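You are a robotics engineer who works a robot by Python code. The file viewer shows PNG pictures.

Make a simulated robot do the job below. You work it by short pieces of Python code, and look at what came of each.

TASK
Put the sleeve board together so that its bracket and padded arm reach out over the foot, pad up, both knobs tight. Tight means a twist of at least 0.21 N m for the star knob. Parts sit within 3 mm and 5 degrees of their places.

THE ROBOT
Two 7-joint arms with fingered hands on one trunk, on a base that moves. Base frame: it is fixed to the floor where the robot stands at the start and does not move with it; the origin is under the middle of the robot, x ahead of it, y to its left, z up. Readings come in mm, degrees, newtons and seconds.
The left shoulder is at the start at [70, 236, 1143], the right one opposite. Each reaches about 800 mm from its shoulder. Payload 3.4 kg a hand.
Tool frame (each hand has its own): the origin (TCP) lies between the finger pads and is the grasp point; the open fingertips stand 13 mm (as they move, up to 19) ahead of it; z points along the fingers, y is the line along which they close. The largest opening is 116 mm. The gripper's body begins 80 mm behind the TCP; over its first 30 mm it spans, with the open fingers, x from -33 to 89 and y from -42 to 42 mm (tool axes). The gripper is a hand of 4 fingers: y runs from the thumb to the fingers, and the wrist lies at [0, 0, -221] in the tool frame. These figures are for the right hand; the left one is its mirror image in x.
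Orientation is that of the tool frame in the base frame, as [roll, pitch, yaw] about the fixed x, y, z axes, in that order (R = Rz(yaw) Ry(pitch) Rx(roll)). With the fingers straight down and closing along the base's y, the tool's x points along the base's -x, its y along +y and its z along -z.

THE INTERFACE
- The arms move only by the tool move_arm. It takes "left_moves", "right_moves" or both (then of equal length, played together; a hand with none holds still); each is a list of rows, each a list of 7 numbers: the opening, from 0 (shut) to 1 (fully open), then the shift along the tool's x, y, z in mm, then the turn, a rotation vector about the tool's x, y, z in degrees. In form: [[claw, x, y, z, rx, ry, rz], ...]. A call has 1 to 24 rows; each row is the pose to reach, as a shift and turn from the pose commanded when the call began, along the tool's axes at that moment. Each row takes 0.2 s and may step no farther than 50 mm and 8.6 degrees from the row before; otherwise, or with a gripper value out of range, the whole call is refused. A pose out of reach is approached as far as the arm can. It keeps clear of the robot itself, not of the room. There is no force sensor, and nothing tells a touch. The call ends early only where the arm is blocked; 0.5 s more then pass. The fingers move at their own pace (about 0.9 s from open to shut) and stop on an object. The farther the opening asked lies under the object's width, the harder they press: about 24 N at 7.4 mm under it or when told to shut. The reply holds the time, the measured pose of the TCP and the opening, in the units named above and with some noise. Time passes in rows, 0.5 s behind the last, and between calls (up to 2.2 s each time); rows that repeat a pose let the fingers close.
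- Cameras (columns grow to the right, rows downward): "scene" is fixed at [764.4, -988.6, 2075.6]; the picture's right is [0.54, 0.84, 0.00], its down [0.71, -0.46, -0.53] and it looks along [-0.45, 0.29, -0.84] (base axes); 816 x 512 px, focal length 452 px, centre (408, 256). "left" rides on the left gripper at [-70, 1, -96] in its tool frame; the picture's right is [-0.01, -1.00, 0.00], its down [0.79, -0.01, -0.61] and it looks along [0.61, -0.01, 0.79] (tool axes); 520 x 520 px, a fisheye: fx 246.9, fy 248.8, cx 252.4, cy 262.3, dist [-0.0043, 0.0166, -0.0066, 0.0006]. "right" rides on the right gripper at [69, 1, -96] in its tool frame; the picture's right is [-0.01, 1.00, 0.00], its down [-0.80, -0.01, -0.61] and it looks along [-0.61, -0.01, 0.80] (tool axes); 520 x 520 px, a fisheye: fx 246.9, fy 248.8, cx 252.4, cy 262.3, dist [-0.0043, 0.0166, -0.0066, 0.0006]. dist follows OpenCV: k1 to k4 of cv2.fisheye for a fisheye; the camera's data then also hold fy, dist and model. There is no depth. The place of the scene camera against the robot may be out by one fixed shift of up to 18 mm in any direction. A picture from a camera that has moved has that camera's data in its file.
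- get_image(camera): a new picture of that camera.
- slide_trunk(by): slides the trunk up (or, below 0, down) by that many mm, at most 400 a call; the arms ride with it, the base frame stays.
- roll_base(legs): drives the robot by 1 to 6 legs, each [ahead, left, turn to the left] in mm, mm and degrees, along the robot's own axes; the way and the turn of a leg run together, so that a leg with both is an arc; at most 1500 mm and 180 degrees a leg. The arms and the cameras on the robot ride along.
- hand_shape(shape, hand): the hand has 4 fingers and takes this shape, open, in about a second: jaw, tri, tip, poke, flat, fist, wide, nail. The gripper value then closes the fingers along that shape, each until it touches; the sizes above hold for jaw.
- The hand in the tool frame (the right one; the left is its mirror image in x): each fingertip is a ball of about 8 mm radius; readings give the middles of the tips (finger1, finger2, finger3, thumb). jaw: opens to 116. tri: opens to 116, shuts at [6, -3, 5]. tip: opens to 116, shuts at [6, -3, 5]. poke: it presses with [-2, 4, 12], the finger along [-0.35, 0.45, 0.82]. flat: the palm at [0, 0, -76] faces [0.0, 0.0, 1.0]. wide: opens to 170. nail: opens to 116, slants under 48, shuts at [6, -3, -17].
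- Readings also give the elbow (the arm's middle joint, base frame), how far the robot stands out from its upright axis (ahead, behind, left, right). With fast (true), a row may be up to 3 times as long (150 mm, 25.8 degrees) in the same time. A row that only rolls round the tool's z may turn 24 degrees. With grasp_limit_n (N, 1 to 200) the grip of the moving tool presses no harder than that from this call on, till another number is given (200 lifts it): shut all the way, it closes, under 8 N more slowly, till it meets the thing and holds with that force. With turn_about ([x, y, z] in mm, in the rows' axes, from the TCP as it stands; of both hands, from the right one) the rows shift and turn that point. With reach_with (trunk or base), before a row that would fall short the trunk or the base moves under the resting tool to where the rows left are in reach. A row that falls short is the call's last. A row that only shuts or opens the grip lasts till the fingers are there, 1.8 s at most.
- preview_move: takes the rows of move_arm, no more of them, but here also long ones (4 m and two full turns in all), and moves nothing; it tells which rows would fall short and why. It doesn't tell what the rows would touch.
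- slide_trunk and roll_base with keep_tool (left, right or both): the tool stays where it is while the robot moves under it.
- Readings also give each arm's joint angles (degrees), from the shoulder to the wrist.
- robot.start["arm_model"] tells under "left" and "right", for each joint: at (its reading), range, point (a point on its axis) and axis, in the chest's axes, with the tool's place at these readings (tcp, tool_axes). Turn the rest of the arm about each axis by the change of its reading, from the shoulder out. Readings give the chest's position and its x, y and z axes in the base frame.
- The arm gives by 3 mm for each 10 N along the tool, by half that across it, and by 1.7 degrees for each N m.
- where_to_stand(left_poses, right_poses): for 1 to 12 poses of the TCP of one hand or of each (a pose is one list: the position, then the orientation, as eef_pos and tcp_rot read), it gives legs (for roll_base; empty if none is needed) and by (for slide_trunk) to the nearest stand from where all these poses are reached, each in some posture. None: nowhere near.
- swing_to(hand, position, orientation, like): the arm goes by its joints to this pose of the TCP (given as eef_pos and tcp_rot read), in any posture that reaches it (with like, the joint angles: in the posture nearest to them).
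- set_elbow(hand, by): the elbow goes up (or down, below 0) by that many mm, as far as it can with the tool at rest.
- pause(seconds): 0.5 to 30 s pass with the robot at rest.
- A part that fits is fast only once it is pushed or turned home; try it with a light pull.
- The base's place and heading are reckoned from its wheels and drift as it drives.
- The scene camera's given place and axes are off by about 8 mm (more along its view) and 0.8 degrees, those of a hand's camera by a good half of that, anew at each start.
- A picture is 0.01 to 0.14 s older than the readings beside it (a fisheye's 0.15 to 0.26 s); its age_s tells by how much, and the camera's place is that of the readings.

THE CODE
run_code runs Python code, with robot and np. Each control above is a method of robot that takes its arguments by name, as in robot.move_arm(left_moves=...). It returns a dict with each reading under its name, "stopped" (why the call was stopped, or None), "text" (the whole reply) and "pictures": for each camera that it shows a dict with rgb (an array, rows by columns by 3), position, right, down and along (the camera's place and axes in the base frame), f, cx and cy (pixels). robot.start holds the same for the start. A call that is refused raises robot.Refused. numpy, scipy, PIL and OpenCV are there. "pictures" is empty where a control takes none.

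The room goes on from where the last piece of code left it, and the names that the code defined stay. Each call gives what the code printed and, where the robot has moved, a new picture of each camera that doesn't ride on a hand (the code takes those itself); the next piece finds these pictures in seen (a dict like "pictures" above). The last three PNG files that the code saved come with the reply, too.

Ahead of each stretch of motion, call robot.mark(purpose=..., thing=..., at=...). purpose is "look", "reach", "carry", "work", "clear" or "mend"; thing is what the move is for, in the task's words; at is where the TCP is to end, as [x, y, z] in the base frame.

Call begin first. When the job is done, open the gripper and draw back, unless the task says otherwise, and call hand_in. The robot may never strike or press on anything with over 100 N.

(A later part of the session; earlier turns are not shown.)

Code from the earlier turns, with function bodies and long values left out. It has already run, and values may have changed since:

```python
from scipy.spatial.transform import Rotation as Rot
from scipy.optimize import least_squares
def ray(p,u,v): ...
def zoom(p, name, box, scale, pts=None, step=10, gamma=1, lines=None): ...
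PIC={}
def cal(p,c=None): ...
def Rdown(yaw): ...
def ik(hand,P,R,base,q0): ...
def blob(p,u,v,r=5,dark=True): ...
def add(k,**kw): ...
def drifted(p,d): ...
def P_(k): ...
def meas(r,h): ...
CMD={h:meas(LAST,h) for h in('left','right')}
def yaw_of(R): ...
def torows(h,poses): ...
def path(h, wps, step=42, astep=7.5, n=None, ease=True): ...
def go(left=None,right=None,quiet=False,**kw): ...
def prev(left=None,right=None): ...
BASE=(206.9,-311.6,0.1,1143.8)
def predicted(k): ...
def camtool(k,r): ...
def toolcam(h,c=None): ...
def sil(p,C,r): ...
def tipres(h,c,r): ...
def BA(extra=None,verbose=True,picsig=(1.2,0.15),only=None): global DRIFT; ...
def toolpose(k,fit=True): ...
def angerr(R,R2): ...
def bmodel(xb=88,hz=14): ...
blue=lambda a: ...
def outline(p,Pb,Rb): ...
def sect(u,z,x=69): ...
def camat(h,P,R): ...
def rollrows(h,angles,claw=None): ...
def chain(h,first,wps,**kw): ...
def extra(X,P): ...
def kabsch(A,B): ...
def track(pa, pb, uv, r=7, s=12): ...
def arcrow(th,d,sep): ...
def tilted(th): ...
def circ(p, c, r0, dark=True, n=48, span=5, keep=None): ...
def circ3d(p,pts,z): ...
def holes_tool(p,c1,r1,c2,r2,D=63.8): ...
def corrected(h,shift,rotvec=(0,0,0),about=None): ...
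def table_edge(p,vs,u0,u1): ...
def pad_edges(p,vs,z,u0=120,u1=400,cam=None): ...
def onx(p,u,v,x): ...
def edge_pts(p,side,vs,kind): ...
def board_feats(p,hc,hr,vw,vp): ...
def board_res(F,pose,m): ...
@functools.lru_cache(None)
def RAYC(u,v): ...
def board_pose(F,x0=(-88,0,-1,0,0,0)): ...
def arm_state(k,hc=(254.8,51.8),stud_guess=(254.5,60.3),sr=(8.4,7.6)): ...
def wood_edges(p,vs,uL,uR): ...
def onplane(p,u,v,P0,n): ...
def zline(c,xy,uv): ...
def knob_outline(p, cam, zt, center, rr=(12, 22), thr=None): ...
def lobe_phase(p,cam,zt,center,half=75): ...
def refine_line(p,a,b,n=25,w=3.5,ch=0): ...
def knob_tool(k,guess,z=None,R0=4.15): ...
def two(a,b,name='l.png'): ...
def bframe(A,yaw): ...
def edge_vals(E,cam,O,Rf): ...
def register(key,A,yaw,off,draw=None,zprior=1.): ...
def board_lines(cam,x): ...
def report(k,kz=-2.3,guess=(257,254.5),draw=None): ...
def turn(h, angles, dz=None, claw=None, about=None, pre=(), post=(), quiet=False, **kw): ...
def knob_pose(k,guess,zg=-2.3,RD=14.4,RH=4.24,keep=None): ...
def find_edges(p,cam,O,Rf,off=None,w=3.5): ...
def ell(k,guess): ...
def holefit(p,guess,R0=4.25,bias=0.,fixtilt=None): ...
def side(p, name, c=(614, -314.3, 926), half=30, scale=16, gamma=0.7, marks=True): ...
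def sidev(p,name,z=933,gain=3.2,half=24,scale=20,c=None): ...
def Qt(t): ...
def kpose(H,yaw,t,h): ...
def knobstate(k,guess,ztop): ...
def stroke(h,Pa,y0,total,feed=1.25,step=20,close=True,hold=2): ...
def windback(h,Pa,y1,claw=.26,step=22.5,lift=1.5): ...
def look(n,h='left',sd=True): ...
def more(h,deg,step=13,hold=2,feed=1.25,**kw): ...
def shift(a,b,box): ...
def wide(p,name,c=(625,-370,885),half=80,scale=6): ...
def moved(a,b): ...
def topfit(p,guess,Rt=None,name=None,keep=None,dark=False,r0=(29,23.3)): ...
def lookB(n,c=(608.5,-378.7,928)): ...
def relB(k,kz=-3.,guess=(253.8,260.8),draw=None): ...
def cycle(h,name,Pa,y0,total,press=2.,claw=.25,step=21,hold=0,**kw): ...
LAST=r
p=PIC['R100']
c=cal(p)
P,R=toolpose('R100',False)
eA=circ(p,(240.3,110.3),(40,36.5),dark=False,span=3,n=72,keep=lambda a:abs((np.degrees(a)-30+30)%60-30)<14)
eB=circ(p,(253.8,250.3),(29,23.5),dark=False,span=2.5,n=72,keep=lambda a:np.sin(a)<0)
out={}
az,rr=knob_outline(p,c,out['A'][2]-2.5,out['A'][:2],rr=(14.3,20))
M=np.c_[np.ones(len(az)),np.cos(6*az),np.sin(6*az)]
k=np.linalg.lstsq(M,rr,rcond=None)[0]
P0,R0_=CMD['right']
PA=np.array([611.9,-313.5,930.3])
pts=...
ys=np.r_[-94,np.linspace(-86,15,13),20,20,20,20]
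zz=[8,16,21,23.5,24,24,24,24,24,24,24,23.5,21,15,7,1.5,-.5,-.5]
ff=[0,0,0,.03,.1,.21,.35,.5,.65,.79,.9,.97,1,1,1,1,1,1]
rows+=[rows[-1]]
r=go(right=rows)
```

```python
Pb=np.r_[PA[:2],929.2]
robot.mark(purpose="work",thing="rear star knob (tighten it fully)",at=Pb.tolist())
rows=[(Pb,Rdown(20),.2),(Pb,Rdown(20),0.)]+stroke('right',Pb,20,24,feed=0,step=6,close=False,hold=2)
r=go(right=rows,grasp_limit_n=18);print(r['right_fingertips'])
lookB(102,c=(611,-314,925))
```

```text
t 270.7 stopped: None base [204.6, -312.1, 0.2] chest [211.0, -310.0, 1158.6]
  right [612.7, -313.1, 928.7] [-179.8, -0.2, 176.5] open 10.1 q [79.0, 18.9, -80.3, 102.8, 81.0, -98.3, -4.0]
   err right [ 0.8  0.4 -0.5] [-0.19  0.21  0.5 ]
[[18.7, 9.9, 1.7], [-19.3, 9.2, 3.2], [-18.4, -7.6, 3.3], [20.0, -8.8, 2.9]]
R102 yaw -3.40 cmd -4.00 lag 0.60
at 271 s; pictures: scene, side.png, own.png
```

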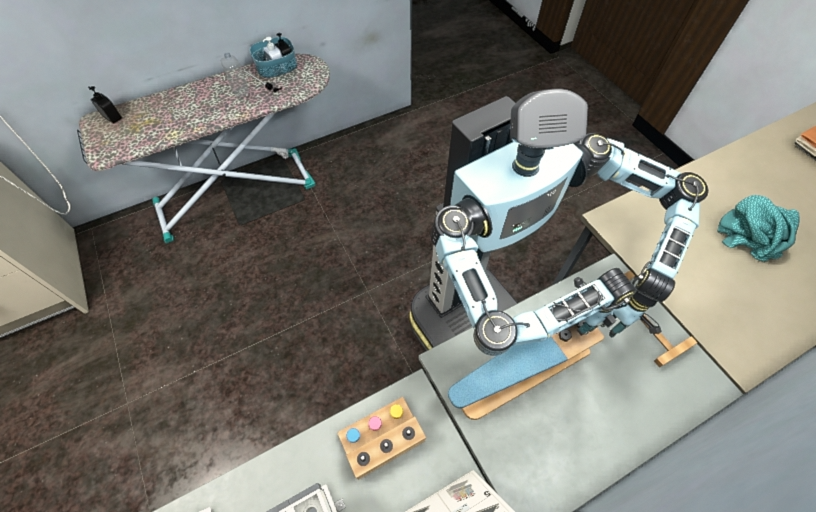

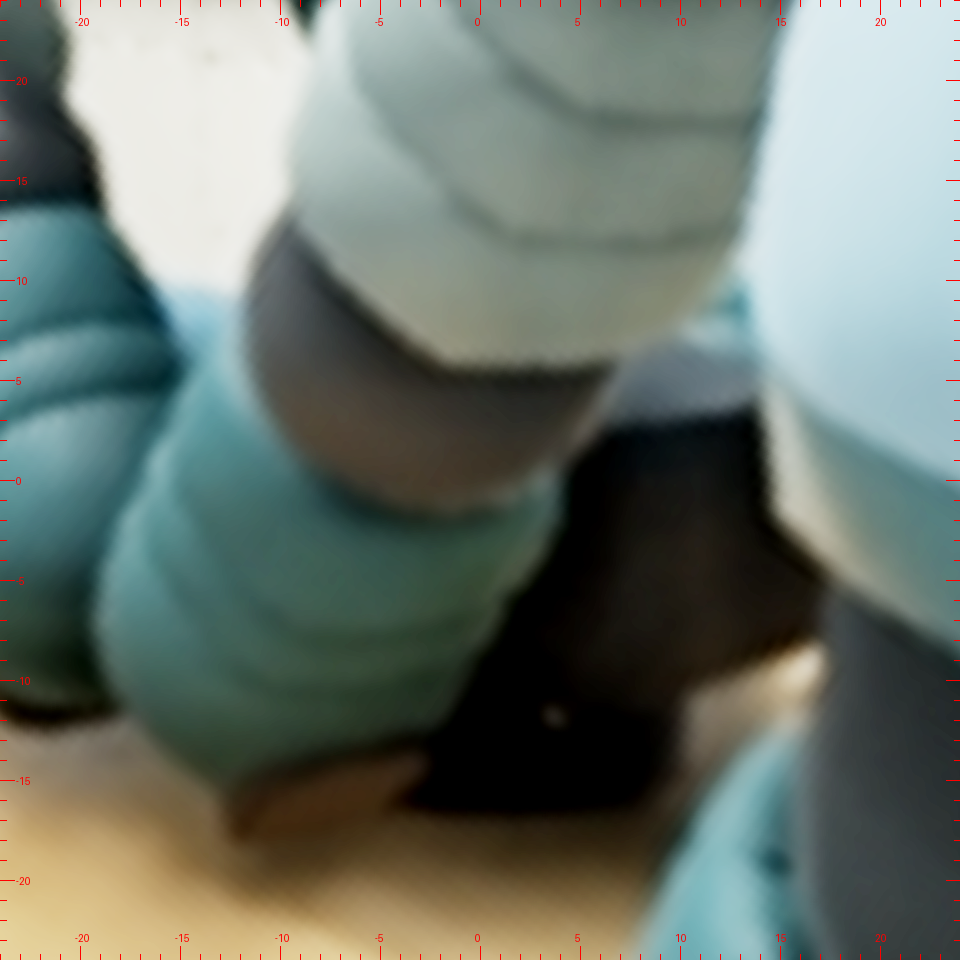

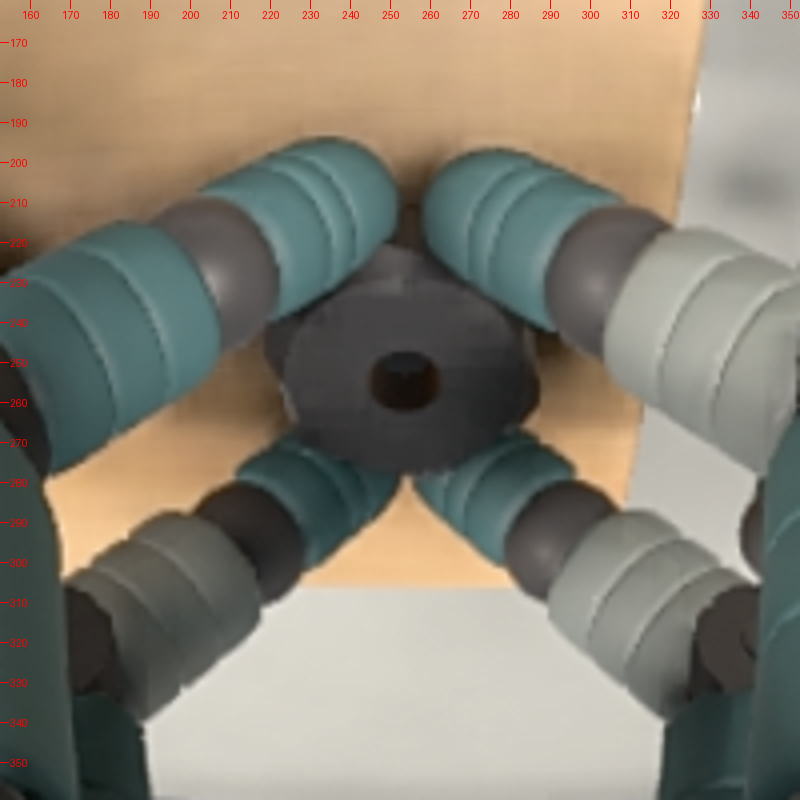

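```python
r=more('right',14,step=5,hold=2,feed=0)
lookB(103,c=(611,-314,925))
```

```text
t 272.0 stopped: None base [204.6, -312.1, 0.2] chest [211.2, -309.6, 1158.3]
  right [612.6, -313.3, 928.8] [179.9, -0.1, 162.7] open 10.0 q [78.1, 19.1, -79.4, 103.3, 80.3, -98.8, 9.8]
   err right [ 0.7  0.2 -0.4] [0.13 0.06 0.7 ]
[[18.7, 9.9, 1.7], [-19.3, 9.2, 3.2], [-19.4, -6.8, 3.6], [20.0, -8.8, 2.9]]
R103 yaw -17.18 cmd -18.00 lag 0.82
at 272 s; pictures: scene, side.png, own.png
```

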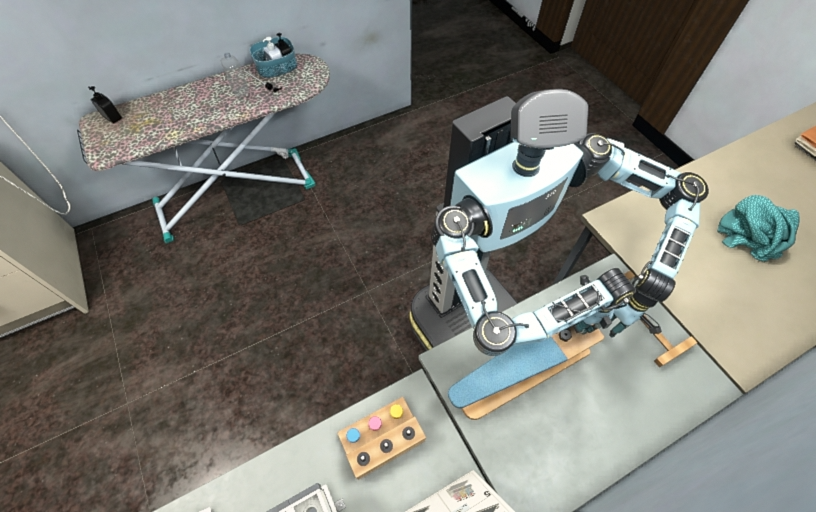

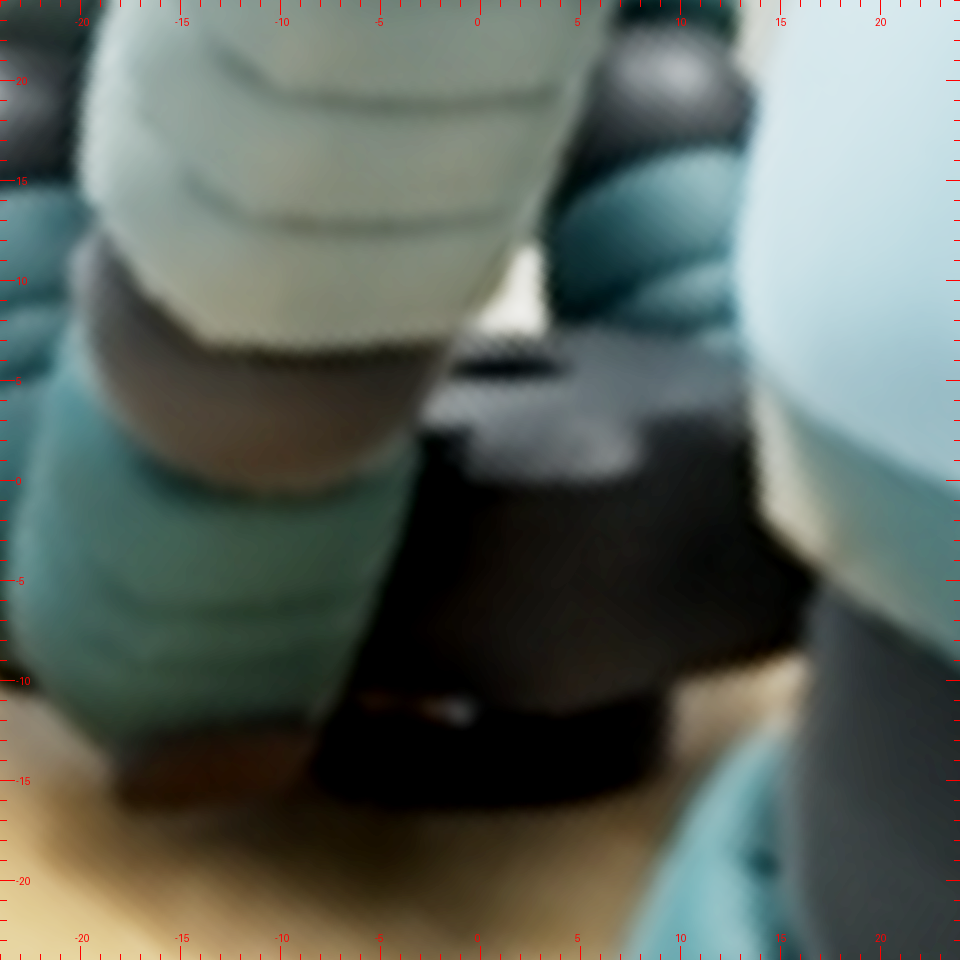

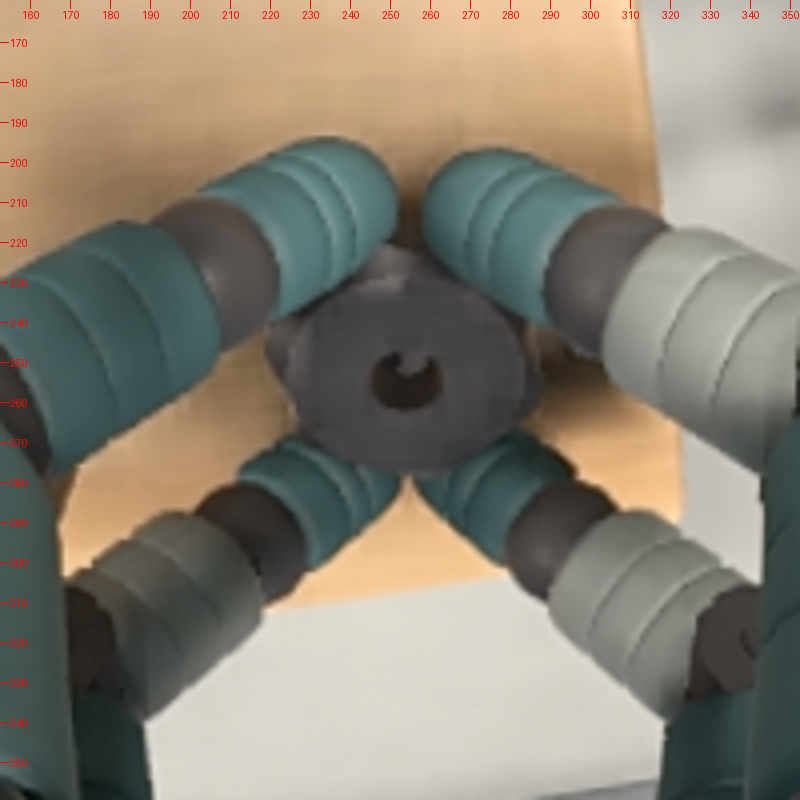

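```python
P0,R0_=CMD['right'];b4=(yaw_of(toolpose('R103',False)[1]),LAST['right_tcp_rot'][2],LAST['right_joint angles'][6])
robot.mark(purpose="clear",thing="rear star knob",at=(P0+[0,0,1.5]).tolist())
r=go(right=[(P0+[0,0,1.5],R0_,.26)]*3);print(r['right_fingertips'])
lookB(104,c=(611,-314,925));print(b4,r['right_tcp_rot'][2],r['right_joint angles'][6])
P0,R0_=CMD['right']
pr=path('right',[(P0+[0,0,28],-18,.26),((608,-370,990),-40,.4),((602,-450,1015),-72,.6),((599,-505,1020),-94,.7)],step=35)
pl=path('left',[((650,-195,885),Rdown(0)@Rot.from_euler('x',8,degrees=True).as_matrix(),.2),((640,-120,975),0,.6)],step=25)
print(len(pr),len(pl));prev(left=pl+[pl[-1]]*(len(pr)-len(pl)),right=pr)
print(ik('right',[599,-505,1020],Rdown(-94),BASE,np.array(r['right_joint angles'])))
for a in pr: print(a[0].round(),round(yaw_of(a[1])),round(a[2],2))
```

```text
t 274.0 stopped: None base [204.6, -312.1, 0.2] chest [209.4, -309.6, 1158.7]
  right [612.1, -313.3, 930.7] [179.9, -0.1, 162.1] open 30.8 q [78.2, 19.1, -79.2, 103.2, 80.6, -99.0, 10.2]
   err right [0.2 0.2 0. ] [0.13 0.06 0.1 ]
[[19.1, 24.2, 4.8], [-18.8, 24.3, 4.5], [-19.2, -22.4, 3.7], [19.2, -23.0, 4.6]]
R104 yaw -17.75 cmd -18.00 lag 0.25
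(-17.17816250061527, 162.7, 9.8) 162.1 10.2
13 7
every row is in reach
left fingertips at the last pose, as now bent (base frame): [[660.0, -108.0, 970.0], [622.0, -107.0, 971.0], [622.0, -135.0, 970.0], [659.0, -135.0, 971.0]]
right fingertips at the last pose, as now bent (base frame): [[624.0, -488.0, 1015.0], [621.0, -526.0, 1015.0], [575.0, -522.0, 1016.0], [577.0, -484.0, 1015.0]]
(array([  86.26,   55.15,  -67.56,  119.51,   98.09, -107.84,   69.34]), 0.00019746796048798114, array([ 453.14, -754.58, 1144.58]))
[ 612. -314.  947.] -18 0.26
[ 611. -323.  972.] -22 0.28
[ 610. -341.  980.] -28 0.33
[ 609. -358.  986.] -35 0.37
[ 608. -376.  992.] -42 0.41
[ 606. -393.  999.] -49 0.46
[ 605. -410. 1005.] -56 0.5
[ 604. -427. 1010.] -63 0.55
[ 602. -445. 1014.] -70 0.59
[ 601. -462. 1017.] -77 0.62
[ 600. -479. 1019.] -84 0.66
[ 599. -496. 1020.] -91 0.69
[ 599. -505. 1020.] -94 0.7
at 274 s; pictures: scene, side.png, own.png
```

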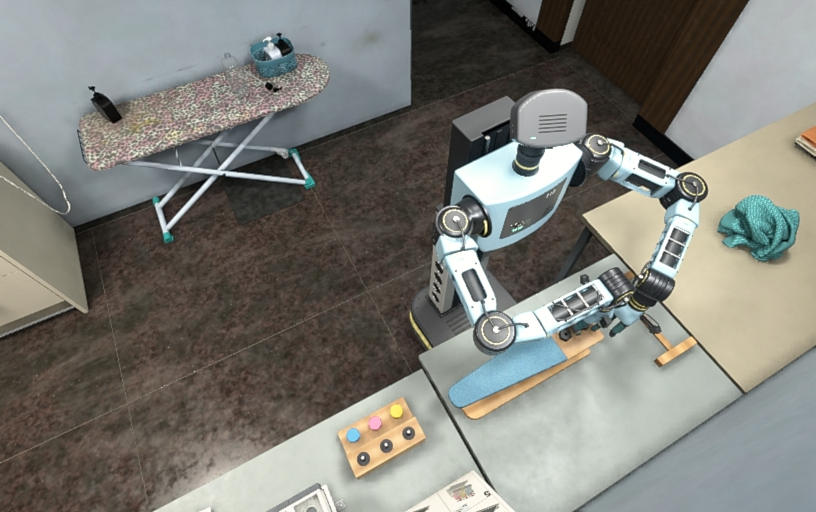

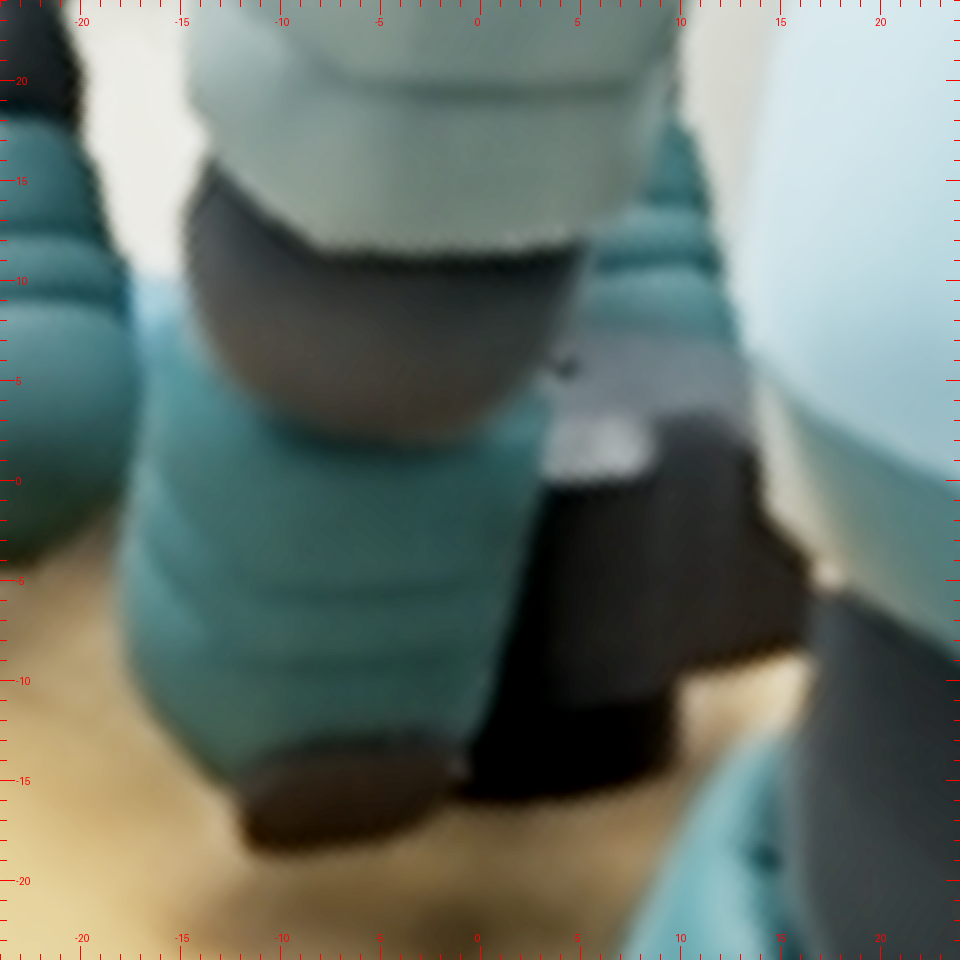

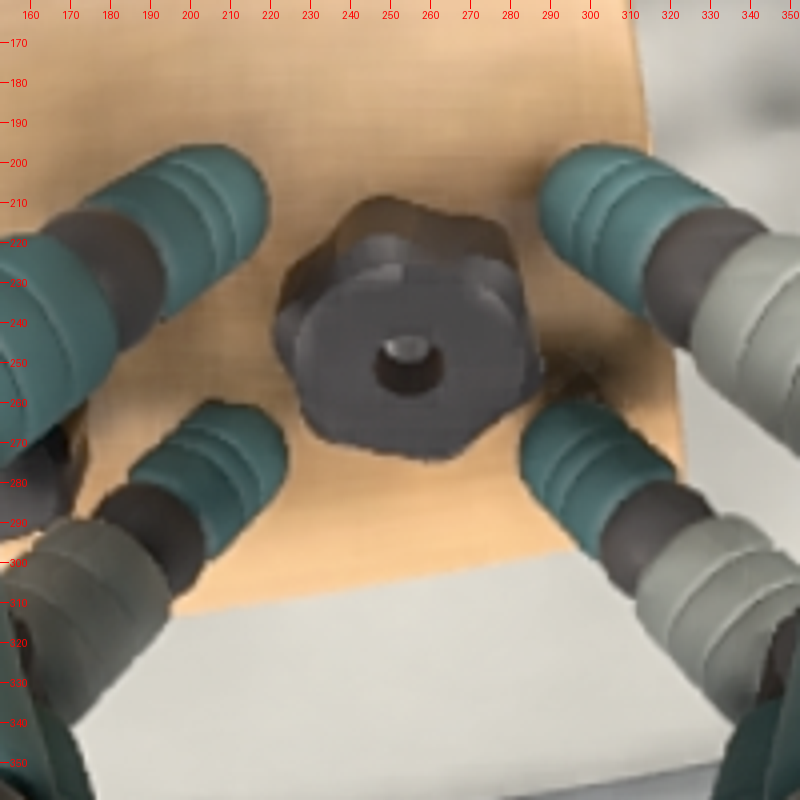

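```python
pr2=[list(r) for r in pr]
pr2[0][0]=np.array([611.9,-313.5,945.0]); pr2[0][1]=CMD['right'][1].copy()
pr2.insert(1,[np.array([611.9,-313.5,962.0]),CMD['right'][1].copy(),0.26])
pr2[2][0]=np.array([611.3,-322.8,976.0]); pr2[3][0]=np.array([610.05,-340.55,984.0]); pr2[4][0]=np.array([608.83,-358.24,989.0])
pr2=[tuple(r) for r in pr2]
robot.mark(purpose="clear",thing="sleeve board",at=[599,-505,1020])
r=go(left=pl,right=pr2)
print(r if not isinstance(r,dict) else r.get('text'))
```

```text
t 277.2 stopped: None base [204.6, -312.1, 0.2] chest [208.0, -310.6, 1164.4]
  left [640.0, -119.8, 973.7] [179.9, -0.2, -179.9] open 69.3 q [88.3, 53.2, -82.3, 113.6, -88.5, 96.3, -29.7]
  right [598.7, -505.7, 1020.1] [-180.0, 0.0, 86.0] open 82.1 q [86.2, 57.1, -70.9, 122.1, 96.8, -104.4, 69.6]
   err left [ 0.   0.2 -1.3] [0.1 0.2 0.1]
   err right [-0.3 -0.7  0.1] [0. 0. 0.]
time: 277.2
left_eef_pos: [640.0, -119.8, 973.7]
left_tcp_rot: [179.9, -0.2, -179.9]
left_opening: 69.3
left_shape: jaw
left_fingertips: [[-19.3, 43.1, 5.2], [18.8, 43.0, 4.9], [18.6, -41.5, 4.2], [-18.6, -42.3, 5.2]]
left_joint angles: [88.3, 53.2, -82.3, 113.6, -88.5, 96.3, -29.7]
left_elbow: [460.6, 126.2, 1161.8]
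right_eef_pos: [598.7, -505.7, 1020.1]
right_tcp_rot: [-180.0, 0.0, 86.0]
right_opening: 82.1
right_shape: tri
right_fingertips: [[18.9, 48.4, 5.5], [-19.5, 47.8, 4.7], [-19.0, -48.4, 5.3], [19.1, -49.5, 4.8]]
right_joint angles: [86.2, 57.1, -70.9, 122.1, 96.8, -104.4, 69.6]
right_elbow: [448.8, -761.9, 1164.5]
left joints allow a turn about the tool's z of: [140.0, -200.0]
right joints allow a turn about the tool's z of: [100.0, -240.0]
trunk travel left (down, up): [-663.0, 277.0]
robot x, y, heading: [204.6, -312.1, 0.2]
stands out: [529.0, 263.0, 504.0, 520.0]
chest position: [208.0, -310.6, 1164.4]
chest axes: [[1.0, 0.002, -0.0025], [-0.002, 1.0, 0.0002], [0.0025, -0.0002, 1.0]]
at 277 s; pictures: scene
```

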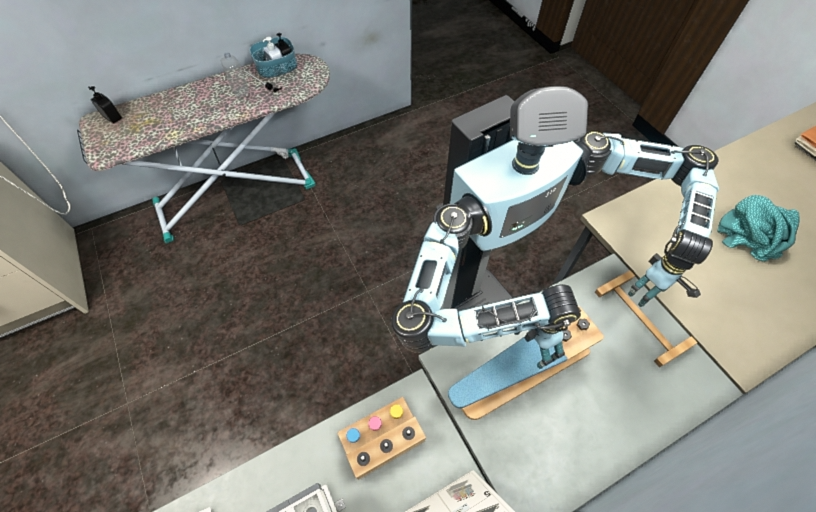

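```python
from PIL import Image
ps={}
for c in ['scene','right','left']:
    p=robot.get_image(camera=c)
    p=p['pictures'][c] if 'pictures' in p else p
    ps[c]=p
im=Image.fromarray(ps['scene']['rgb']).crop((420,250,720,450)).resize((1500,1000),Image.LANCZOS); im.save('fin_scene.png')
Image.fromarray(ps['right']['rgb']).resize((1300,1300),Image.LANCZOS).save('fin_right.png')
Image.fromarray(ps['left']['rgb']).resize((1300,1300),Image.LANCZOS).save('fin_left.png')
print({k:(np.round(v['position'],1),np.round(v['along'],3)) for k,v in ps.items()})
```

```text
{'scene': (array([ 764.4, -988.5, 2075.6]), array([-0.45,  0.29, -0.84])), 'right': (array([ 603.9, -437.6, 1116.8]), array([-0.05, -0.6 , -0.8 ])), 'left': (array([ 708.9, -120.7, 1070.6]), array([-0.61, -0.01, -0.8 ]))}
at 277 s; pictures: fin_scene.png, fin_right.png, fin_left.png
```

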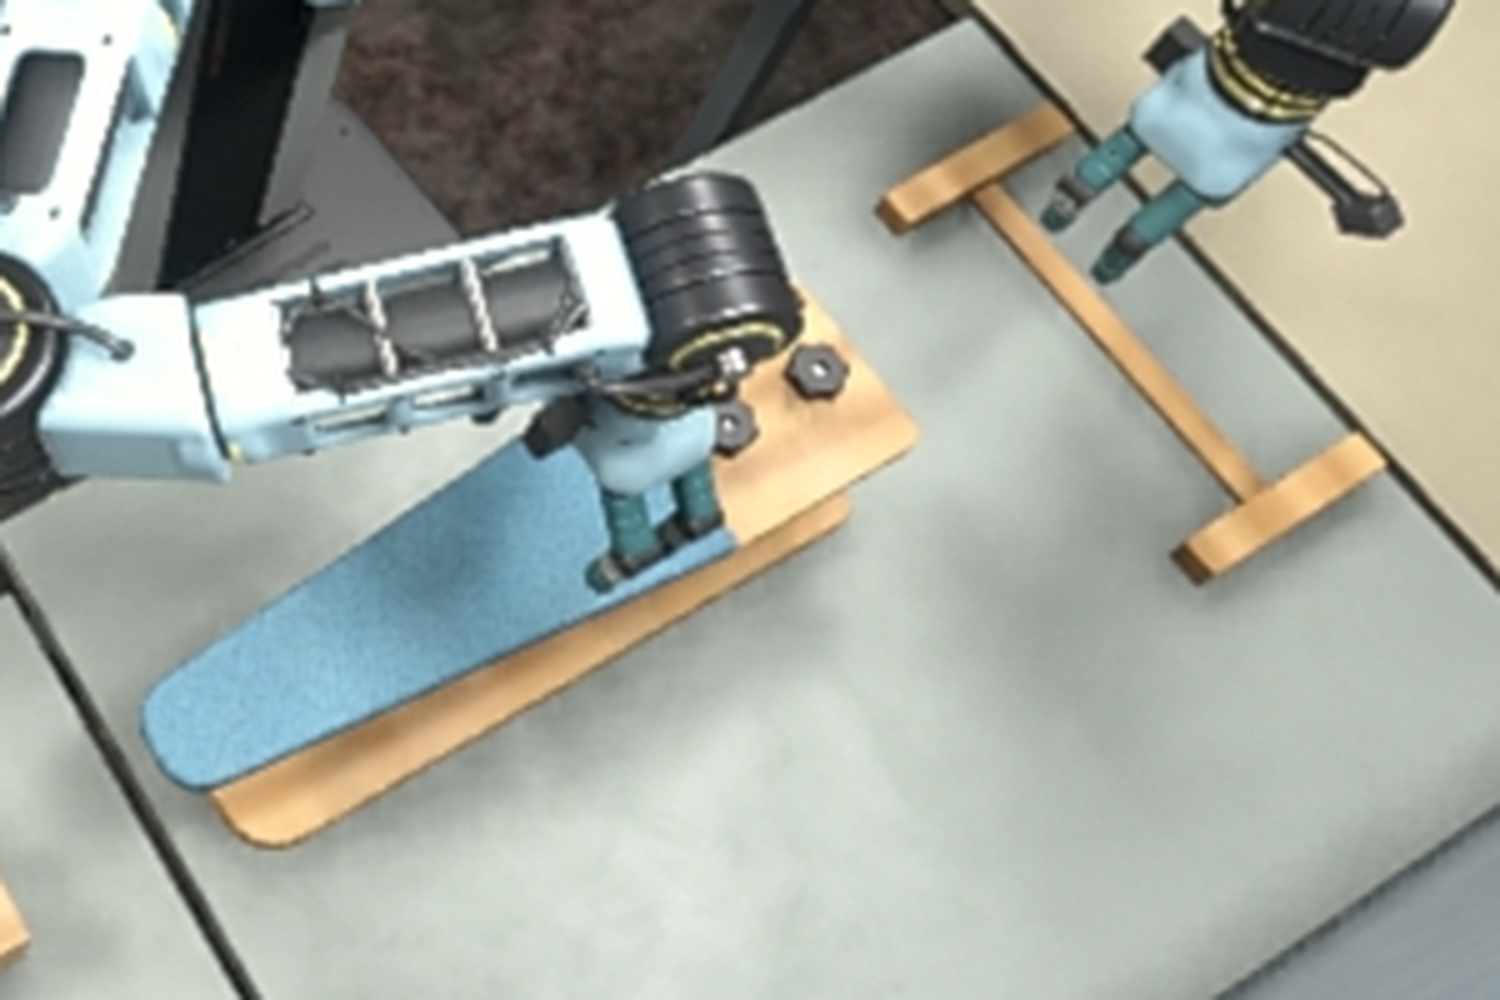

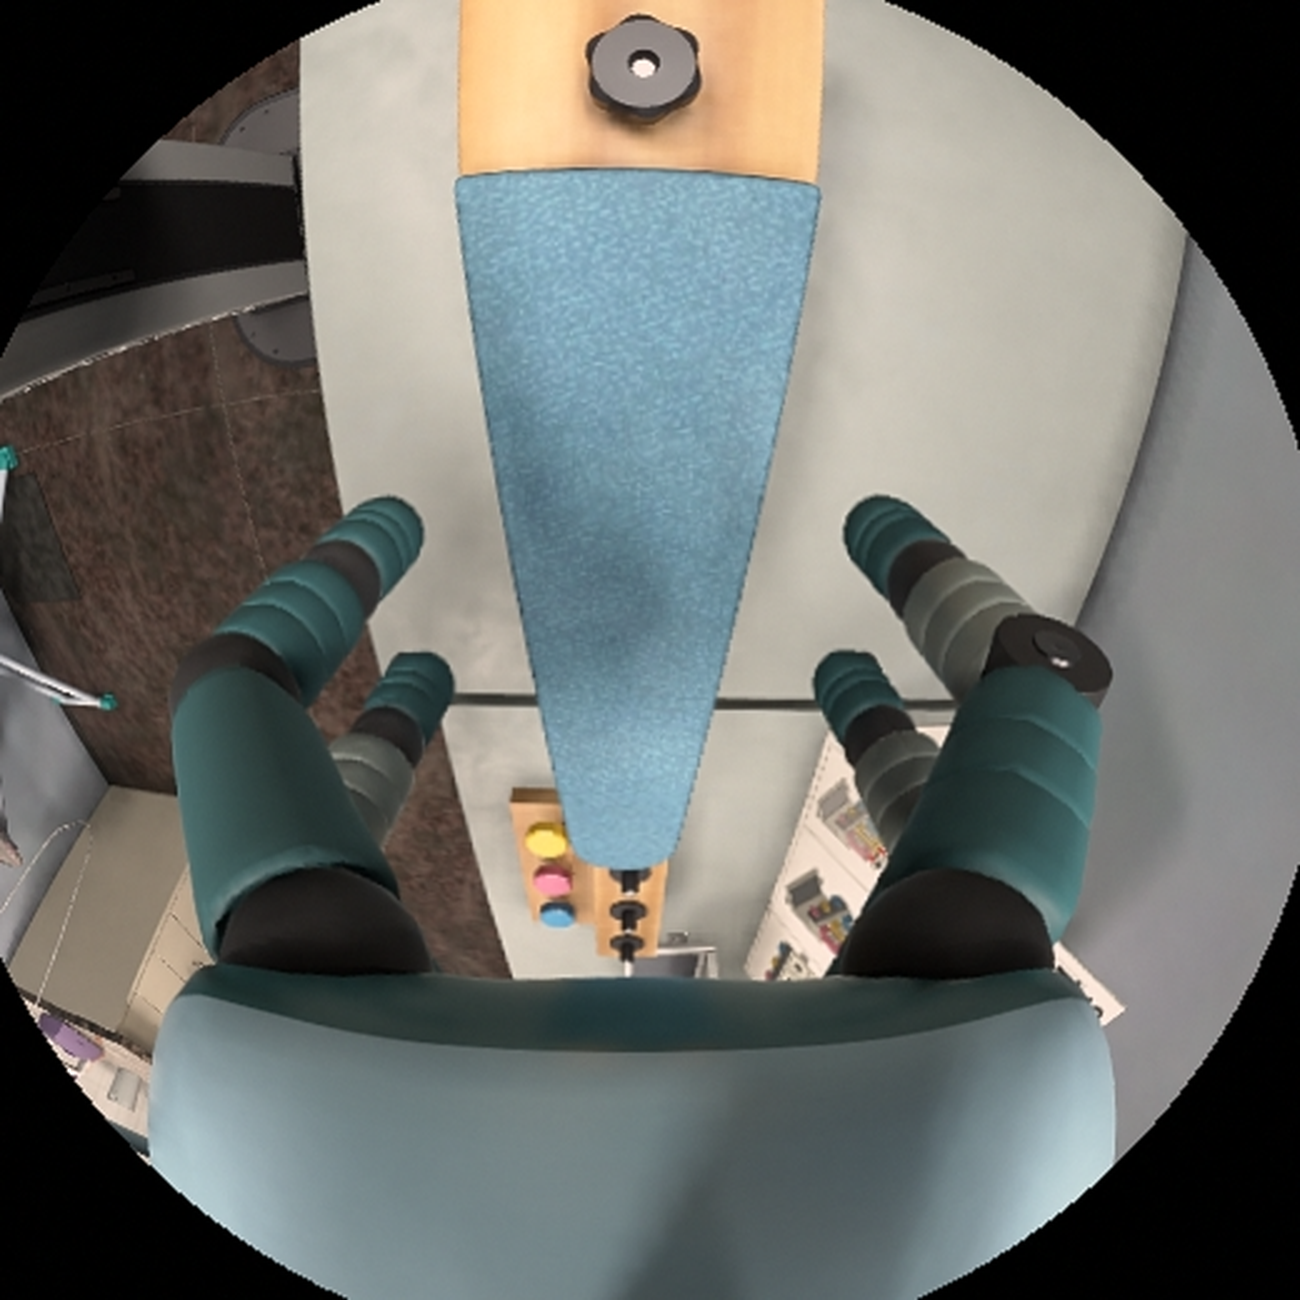

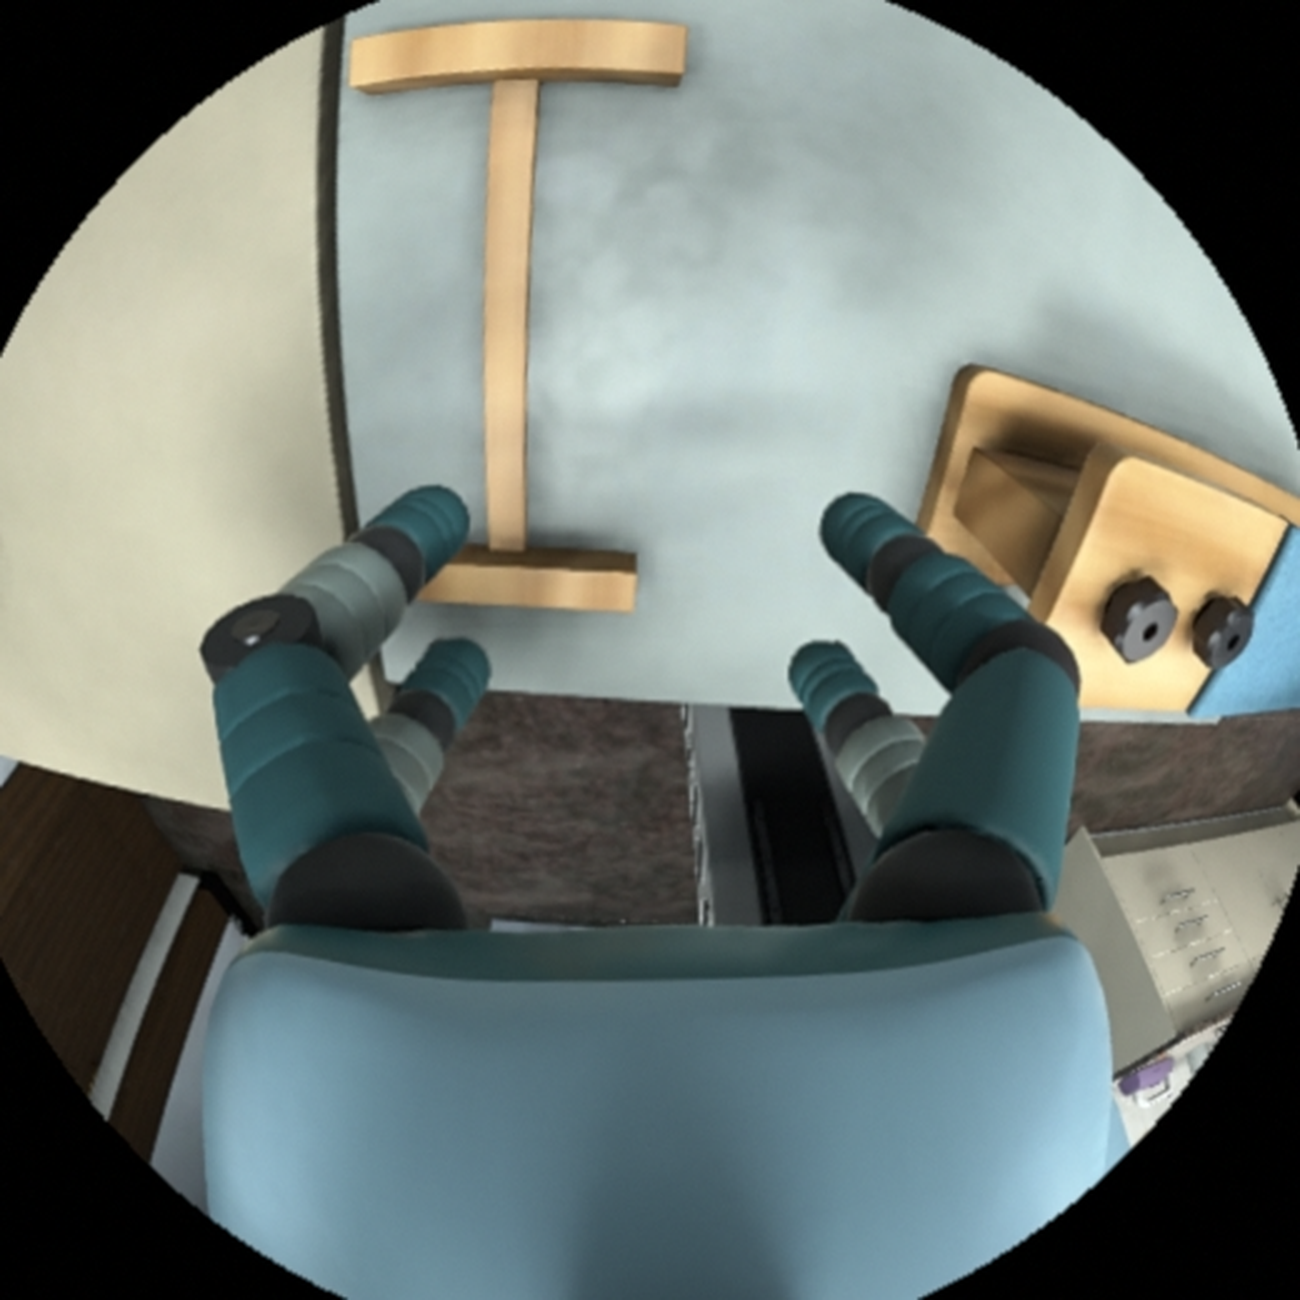

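```python
import cv2
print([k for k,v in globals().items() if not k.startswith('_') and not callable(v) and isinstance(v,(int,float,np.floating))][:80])
def rayf(p,u,v):
    K=np.array([[p['f'],0,p['cx']],[0,p.get('fy',p['f']),p['cy']],[0,0,1.]])
    if p.get('dist') is not None and len(p.get('dist'))>0 and 'fish' in str(p.get('model','')):
        xy=cv2.fisheye.undistortPoints(np.array([[[u,v]]],float),K,np.array(p['dist'],float))[0,0]
    else:
        xy=np.array([(u-p['cx'])/p['f'],(v-p['cy'])/p['f']])
    return np.array(p['right'])*xy[0]+np.array(p['down'])*xy[1]+np.array(p['along'])
def on(p,u,v,z):
    d=rayf(p,u,v);o=np.array(p['position']);return o+d*(z-o[2])/d[2]
p=ps['right'];rgb=p['rgb'].astype(float)
blue=rgb[...,2]-rgb[...,0]
for zp in (915,):
    mids=[]
    for v in range(80,335,12):
        row=blue[v]; c=255
        l=c
        while row[l]>22: l-=1
        rr=c
        while row[rr]>22: rr+=1
        ul=l+(22-row[l])/(row[l+1]-row[l]); ur=rr-(22-row[rr])/(row[rr-1]-row[rr])
        a=on(p,ul,v,zp);b=on(p,ur,v,zp);mids.append((a,b))
    A=np.array([m[0] for m in mids]);B=np.array([m[1] for m in mids])
    fa=np.polyfit(A[:,1],A[:,0],1);fb=np.polyfit(B[:,1],B[:,0],1)
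    print('edges',np.degrees(np.arctan(fa[0])),np.degrees(np.arctan(fb[0])),'mid heading',(np.degrees(np.arctan(fa[0]))+np.degrees(np.arctan(fb[0])))/2)
    fm=(fa+fb)/2
    print('centre x at y=-313.5,-377,-750',np.polyval(fm,[-313.5,-377,-750]))
print('stud B',on(p,644/2.5-0.3,66/2.5-0.3,925))
s=ps['scene']
def sp(x,y): return 420+x/5-0.4,250+y/5-0.4
for z in (780,790,800):
    a=on(s,*sp(300,838),z);b=on(s,*sp(840,520),z)
    print(z,a.round(1),b.round(1),np.degrees(np.arctan2(b[0]-a[0],b[1]-a[1])))
Image.fromarray(ps['left']['rgb']).crop((340,120,520,300)).resize((1260,1260),Image.LANCZOS).save('fin_left2.png')
```

```text
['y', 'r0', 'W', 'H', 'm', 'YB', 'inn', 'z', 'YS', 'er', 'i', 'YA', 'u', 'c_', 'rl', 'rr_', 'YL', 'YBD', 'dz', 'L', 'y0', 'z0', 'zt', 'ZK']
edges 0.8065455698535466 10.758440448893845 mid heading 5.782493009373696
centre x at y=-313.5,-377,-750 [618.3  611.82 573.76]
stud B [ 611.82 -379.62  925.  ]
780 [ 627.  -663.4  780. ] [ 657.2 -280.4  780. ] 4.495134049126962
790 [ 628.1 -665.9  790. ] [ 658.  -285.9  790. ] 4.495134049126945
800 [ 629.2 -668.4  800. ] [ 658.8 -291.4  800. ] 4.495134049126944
at 277 s; pictures: fin_left2.png
```

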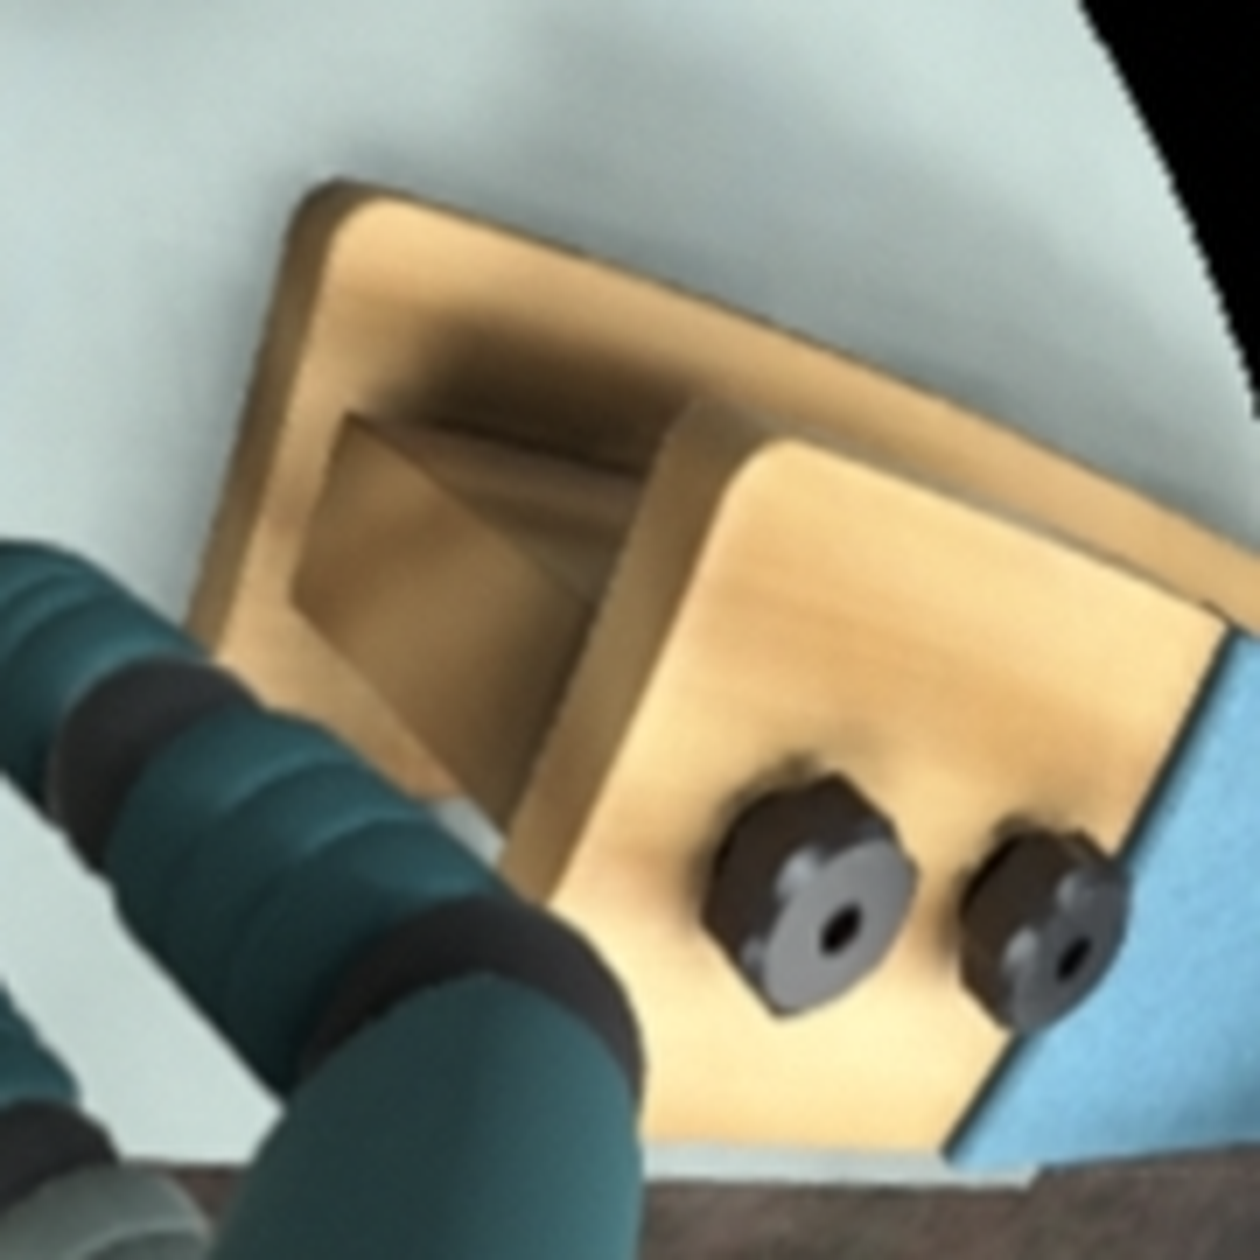

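Request:
hand_in()

```text
Handed in.
```

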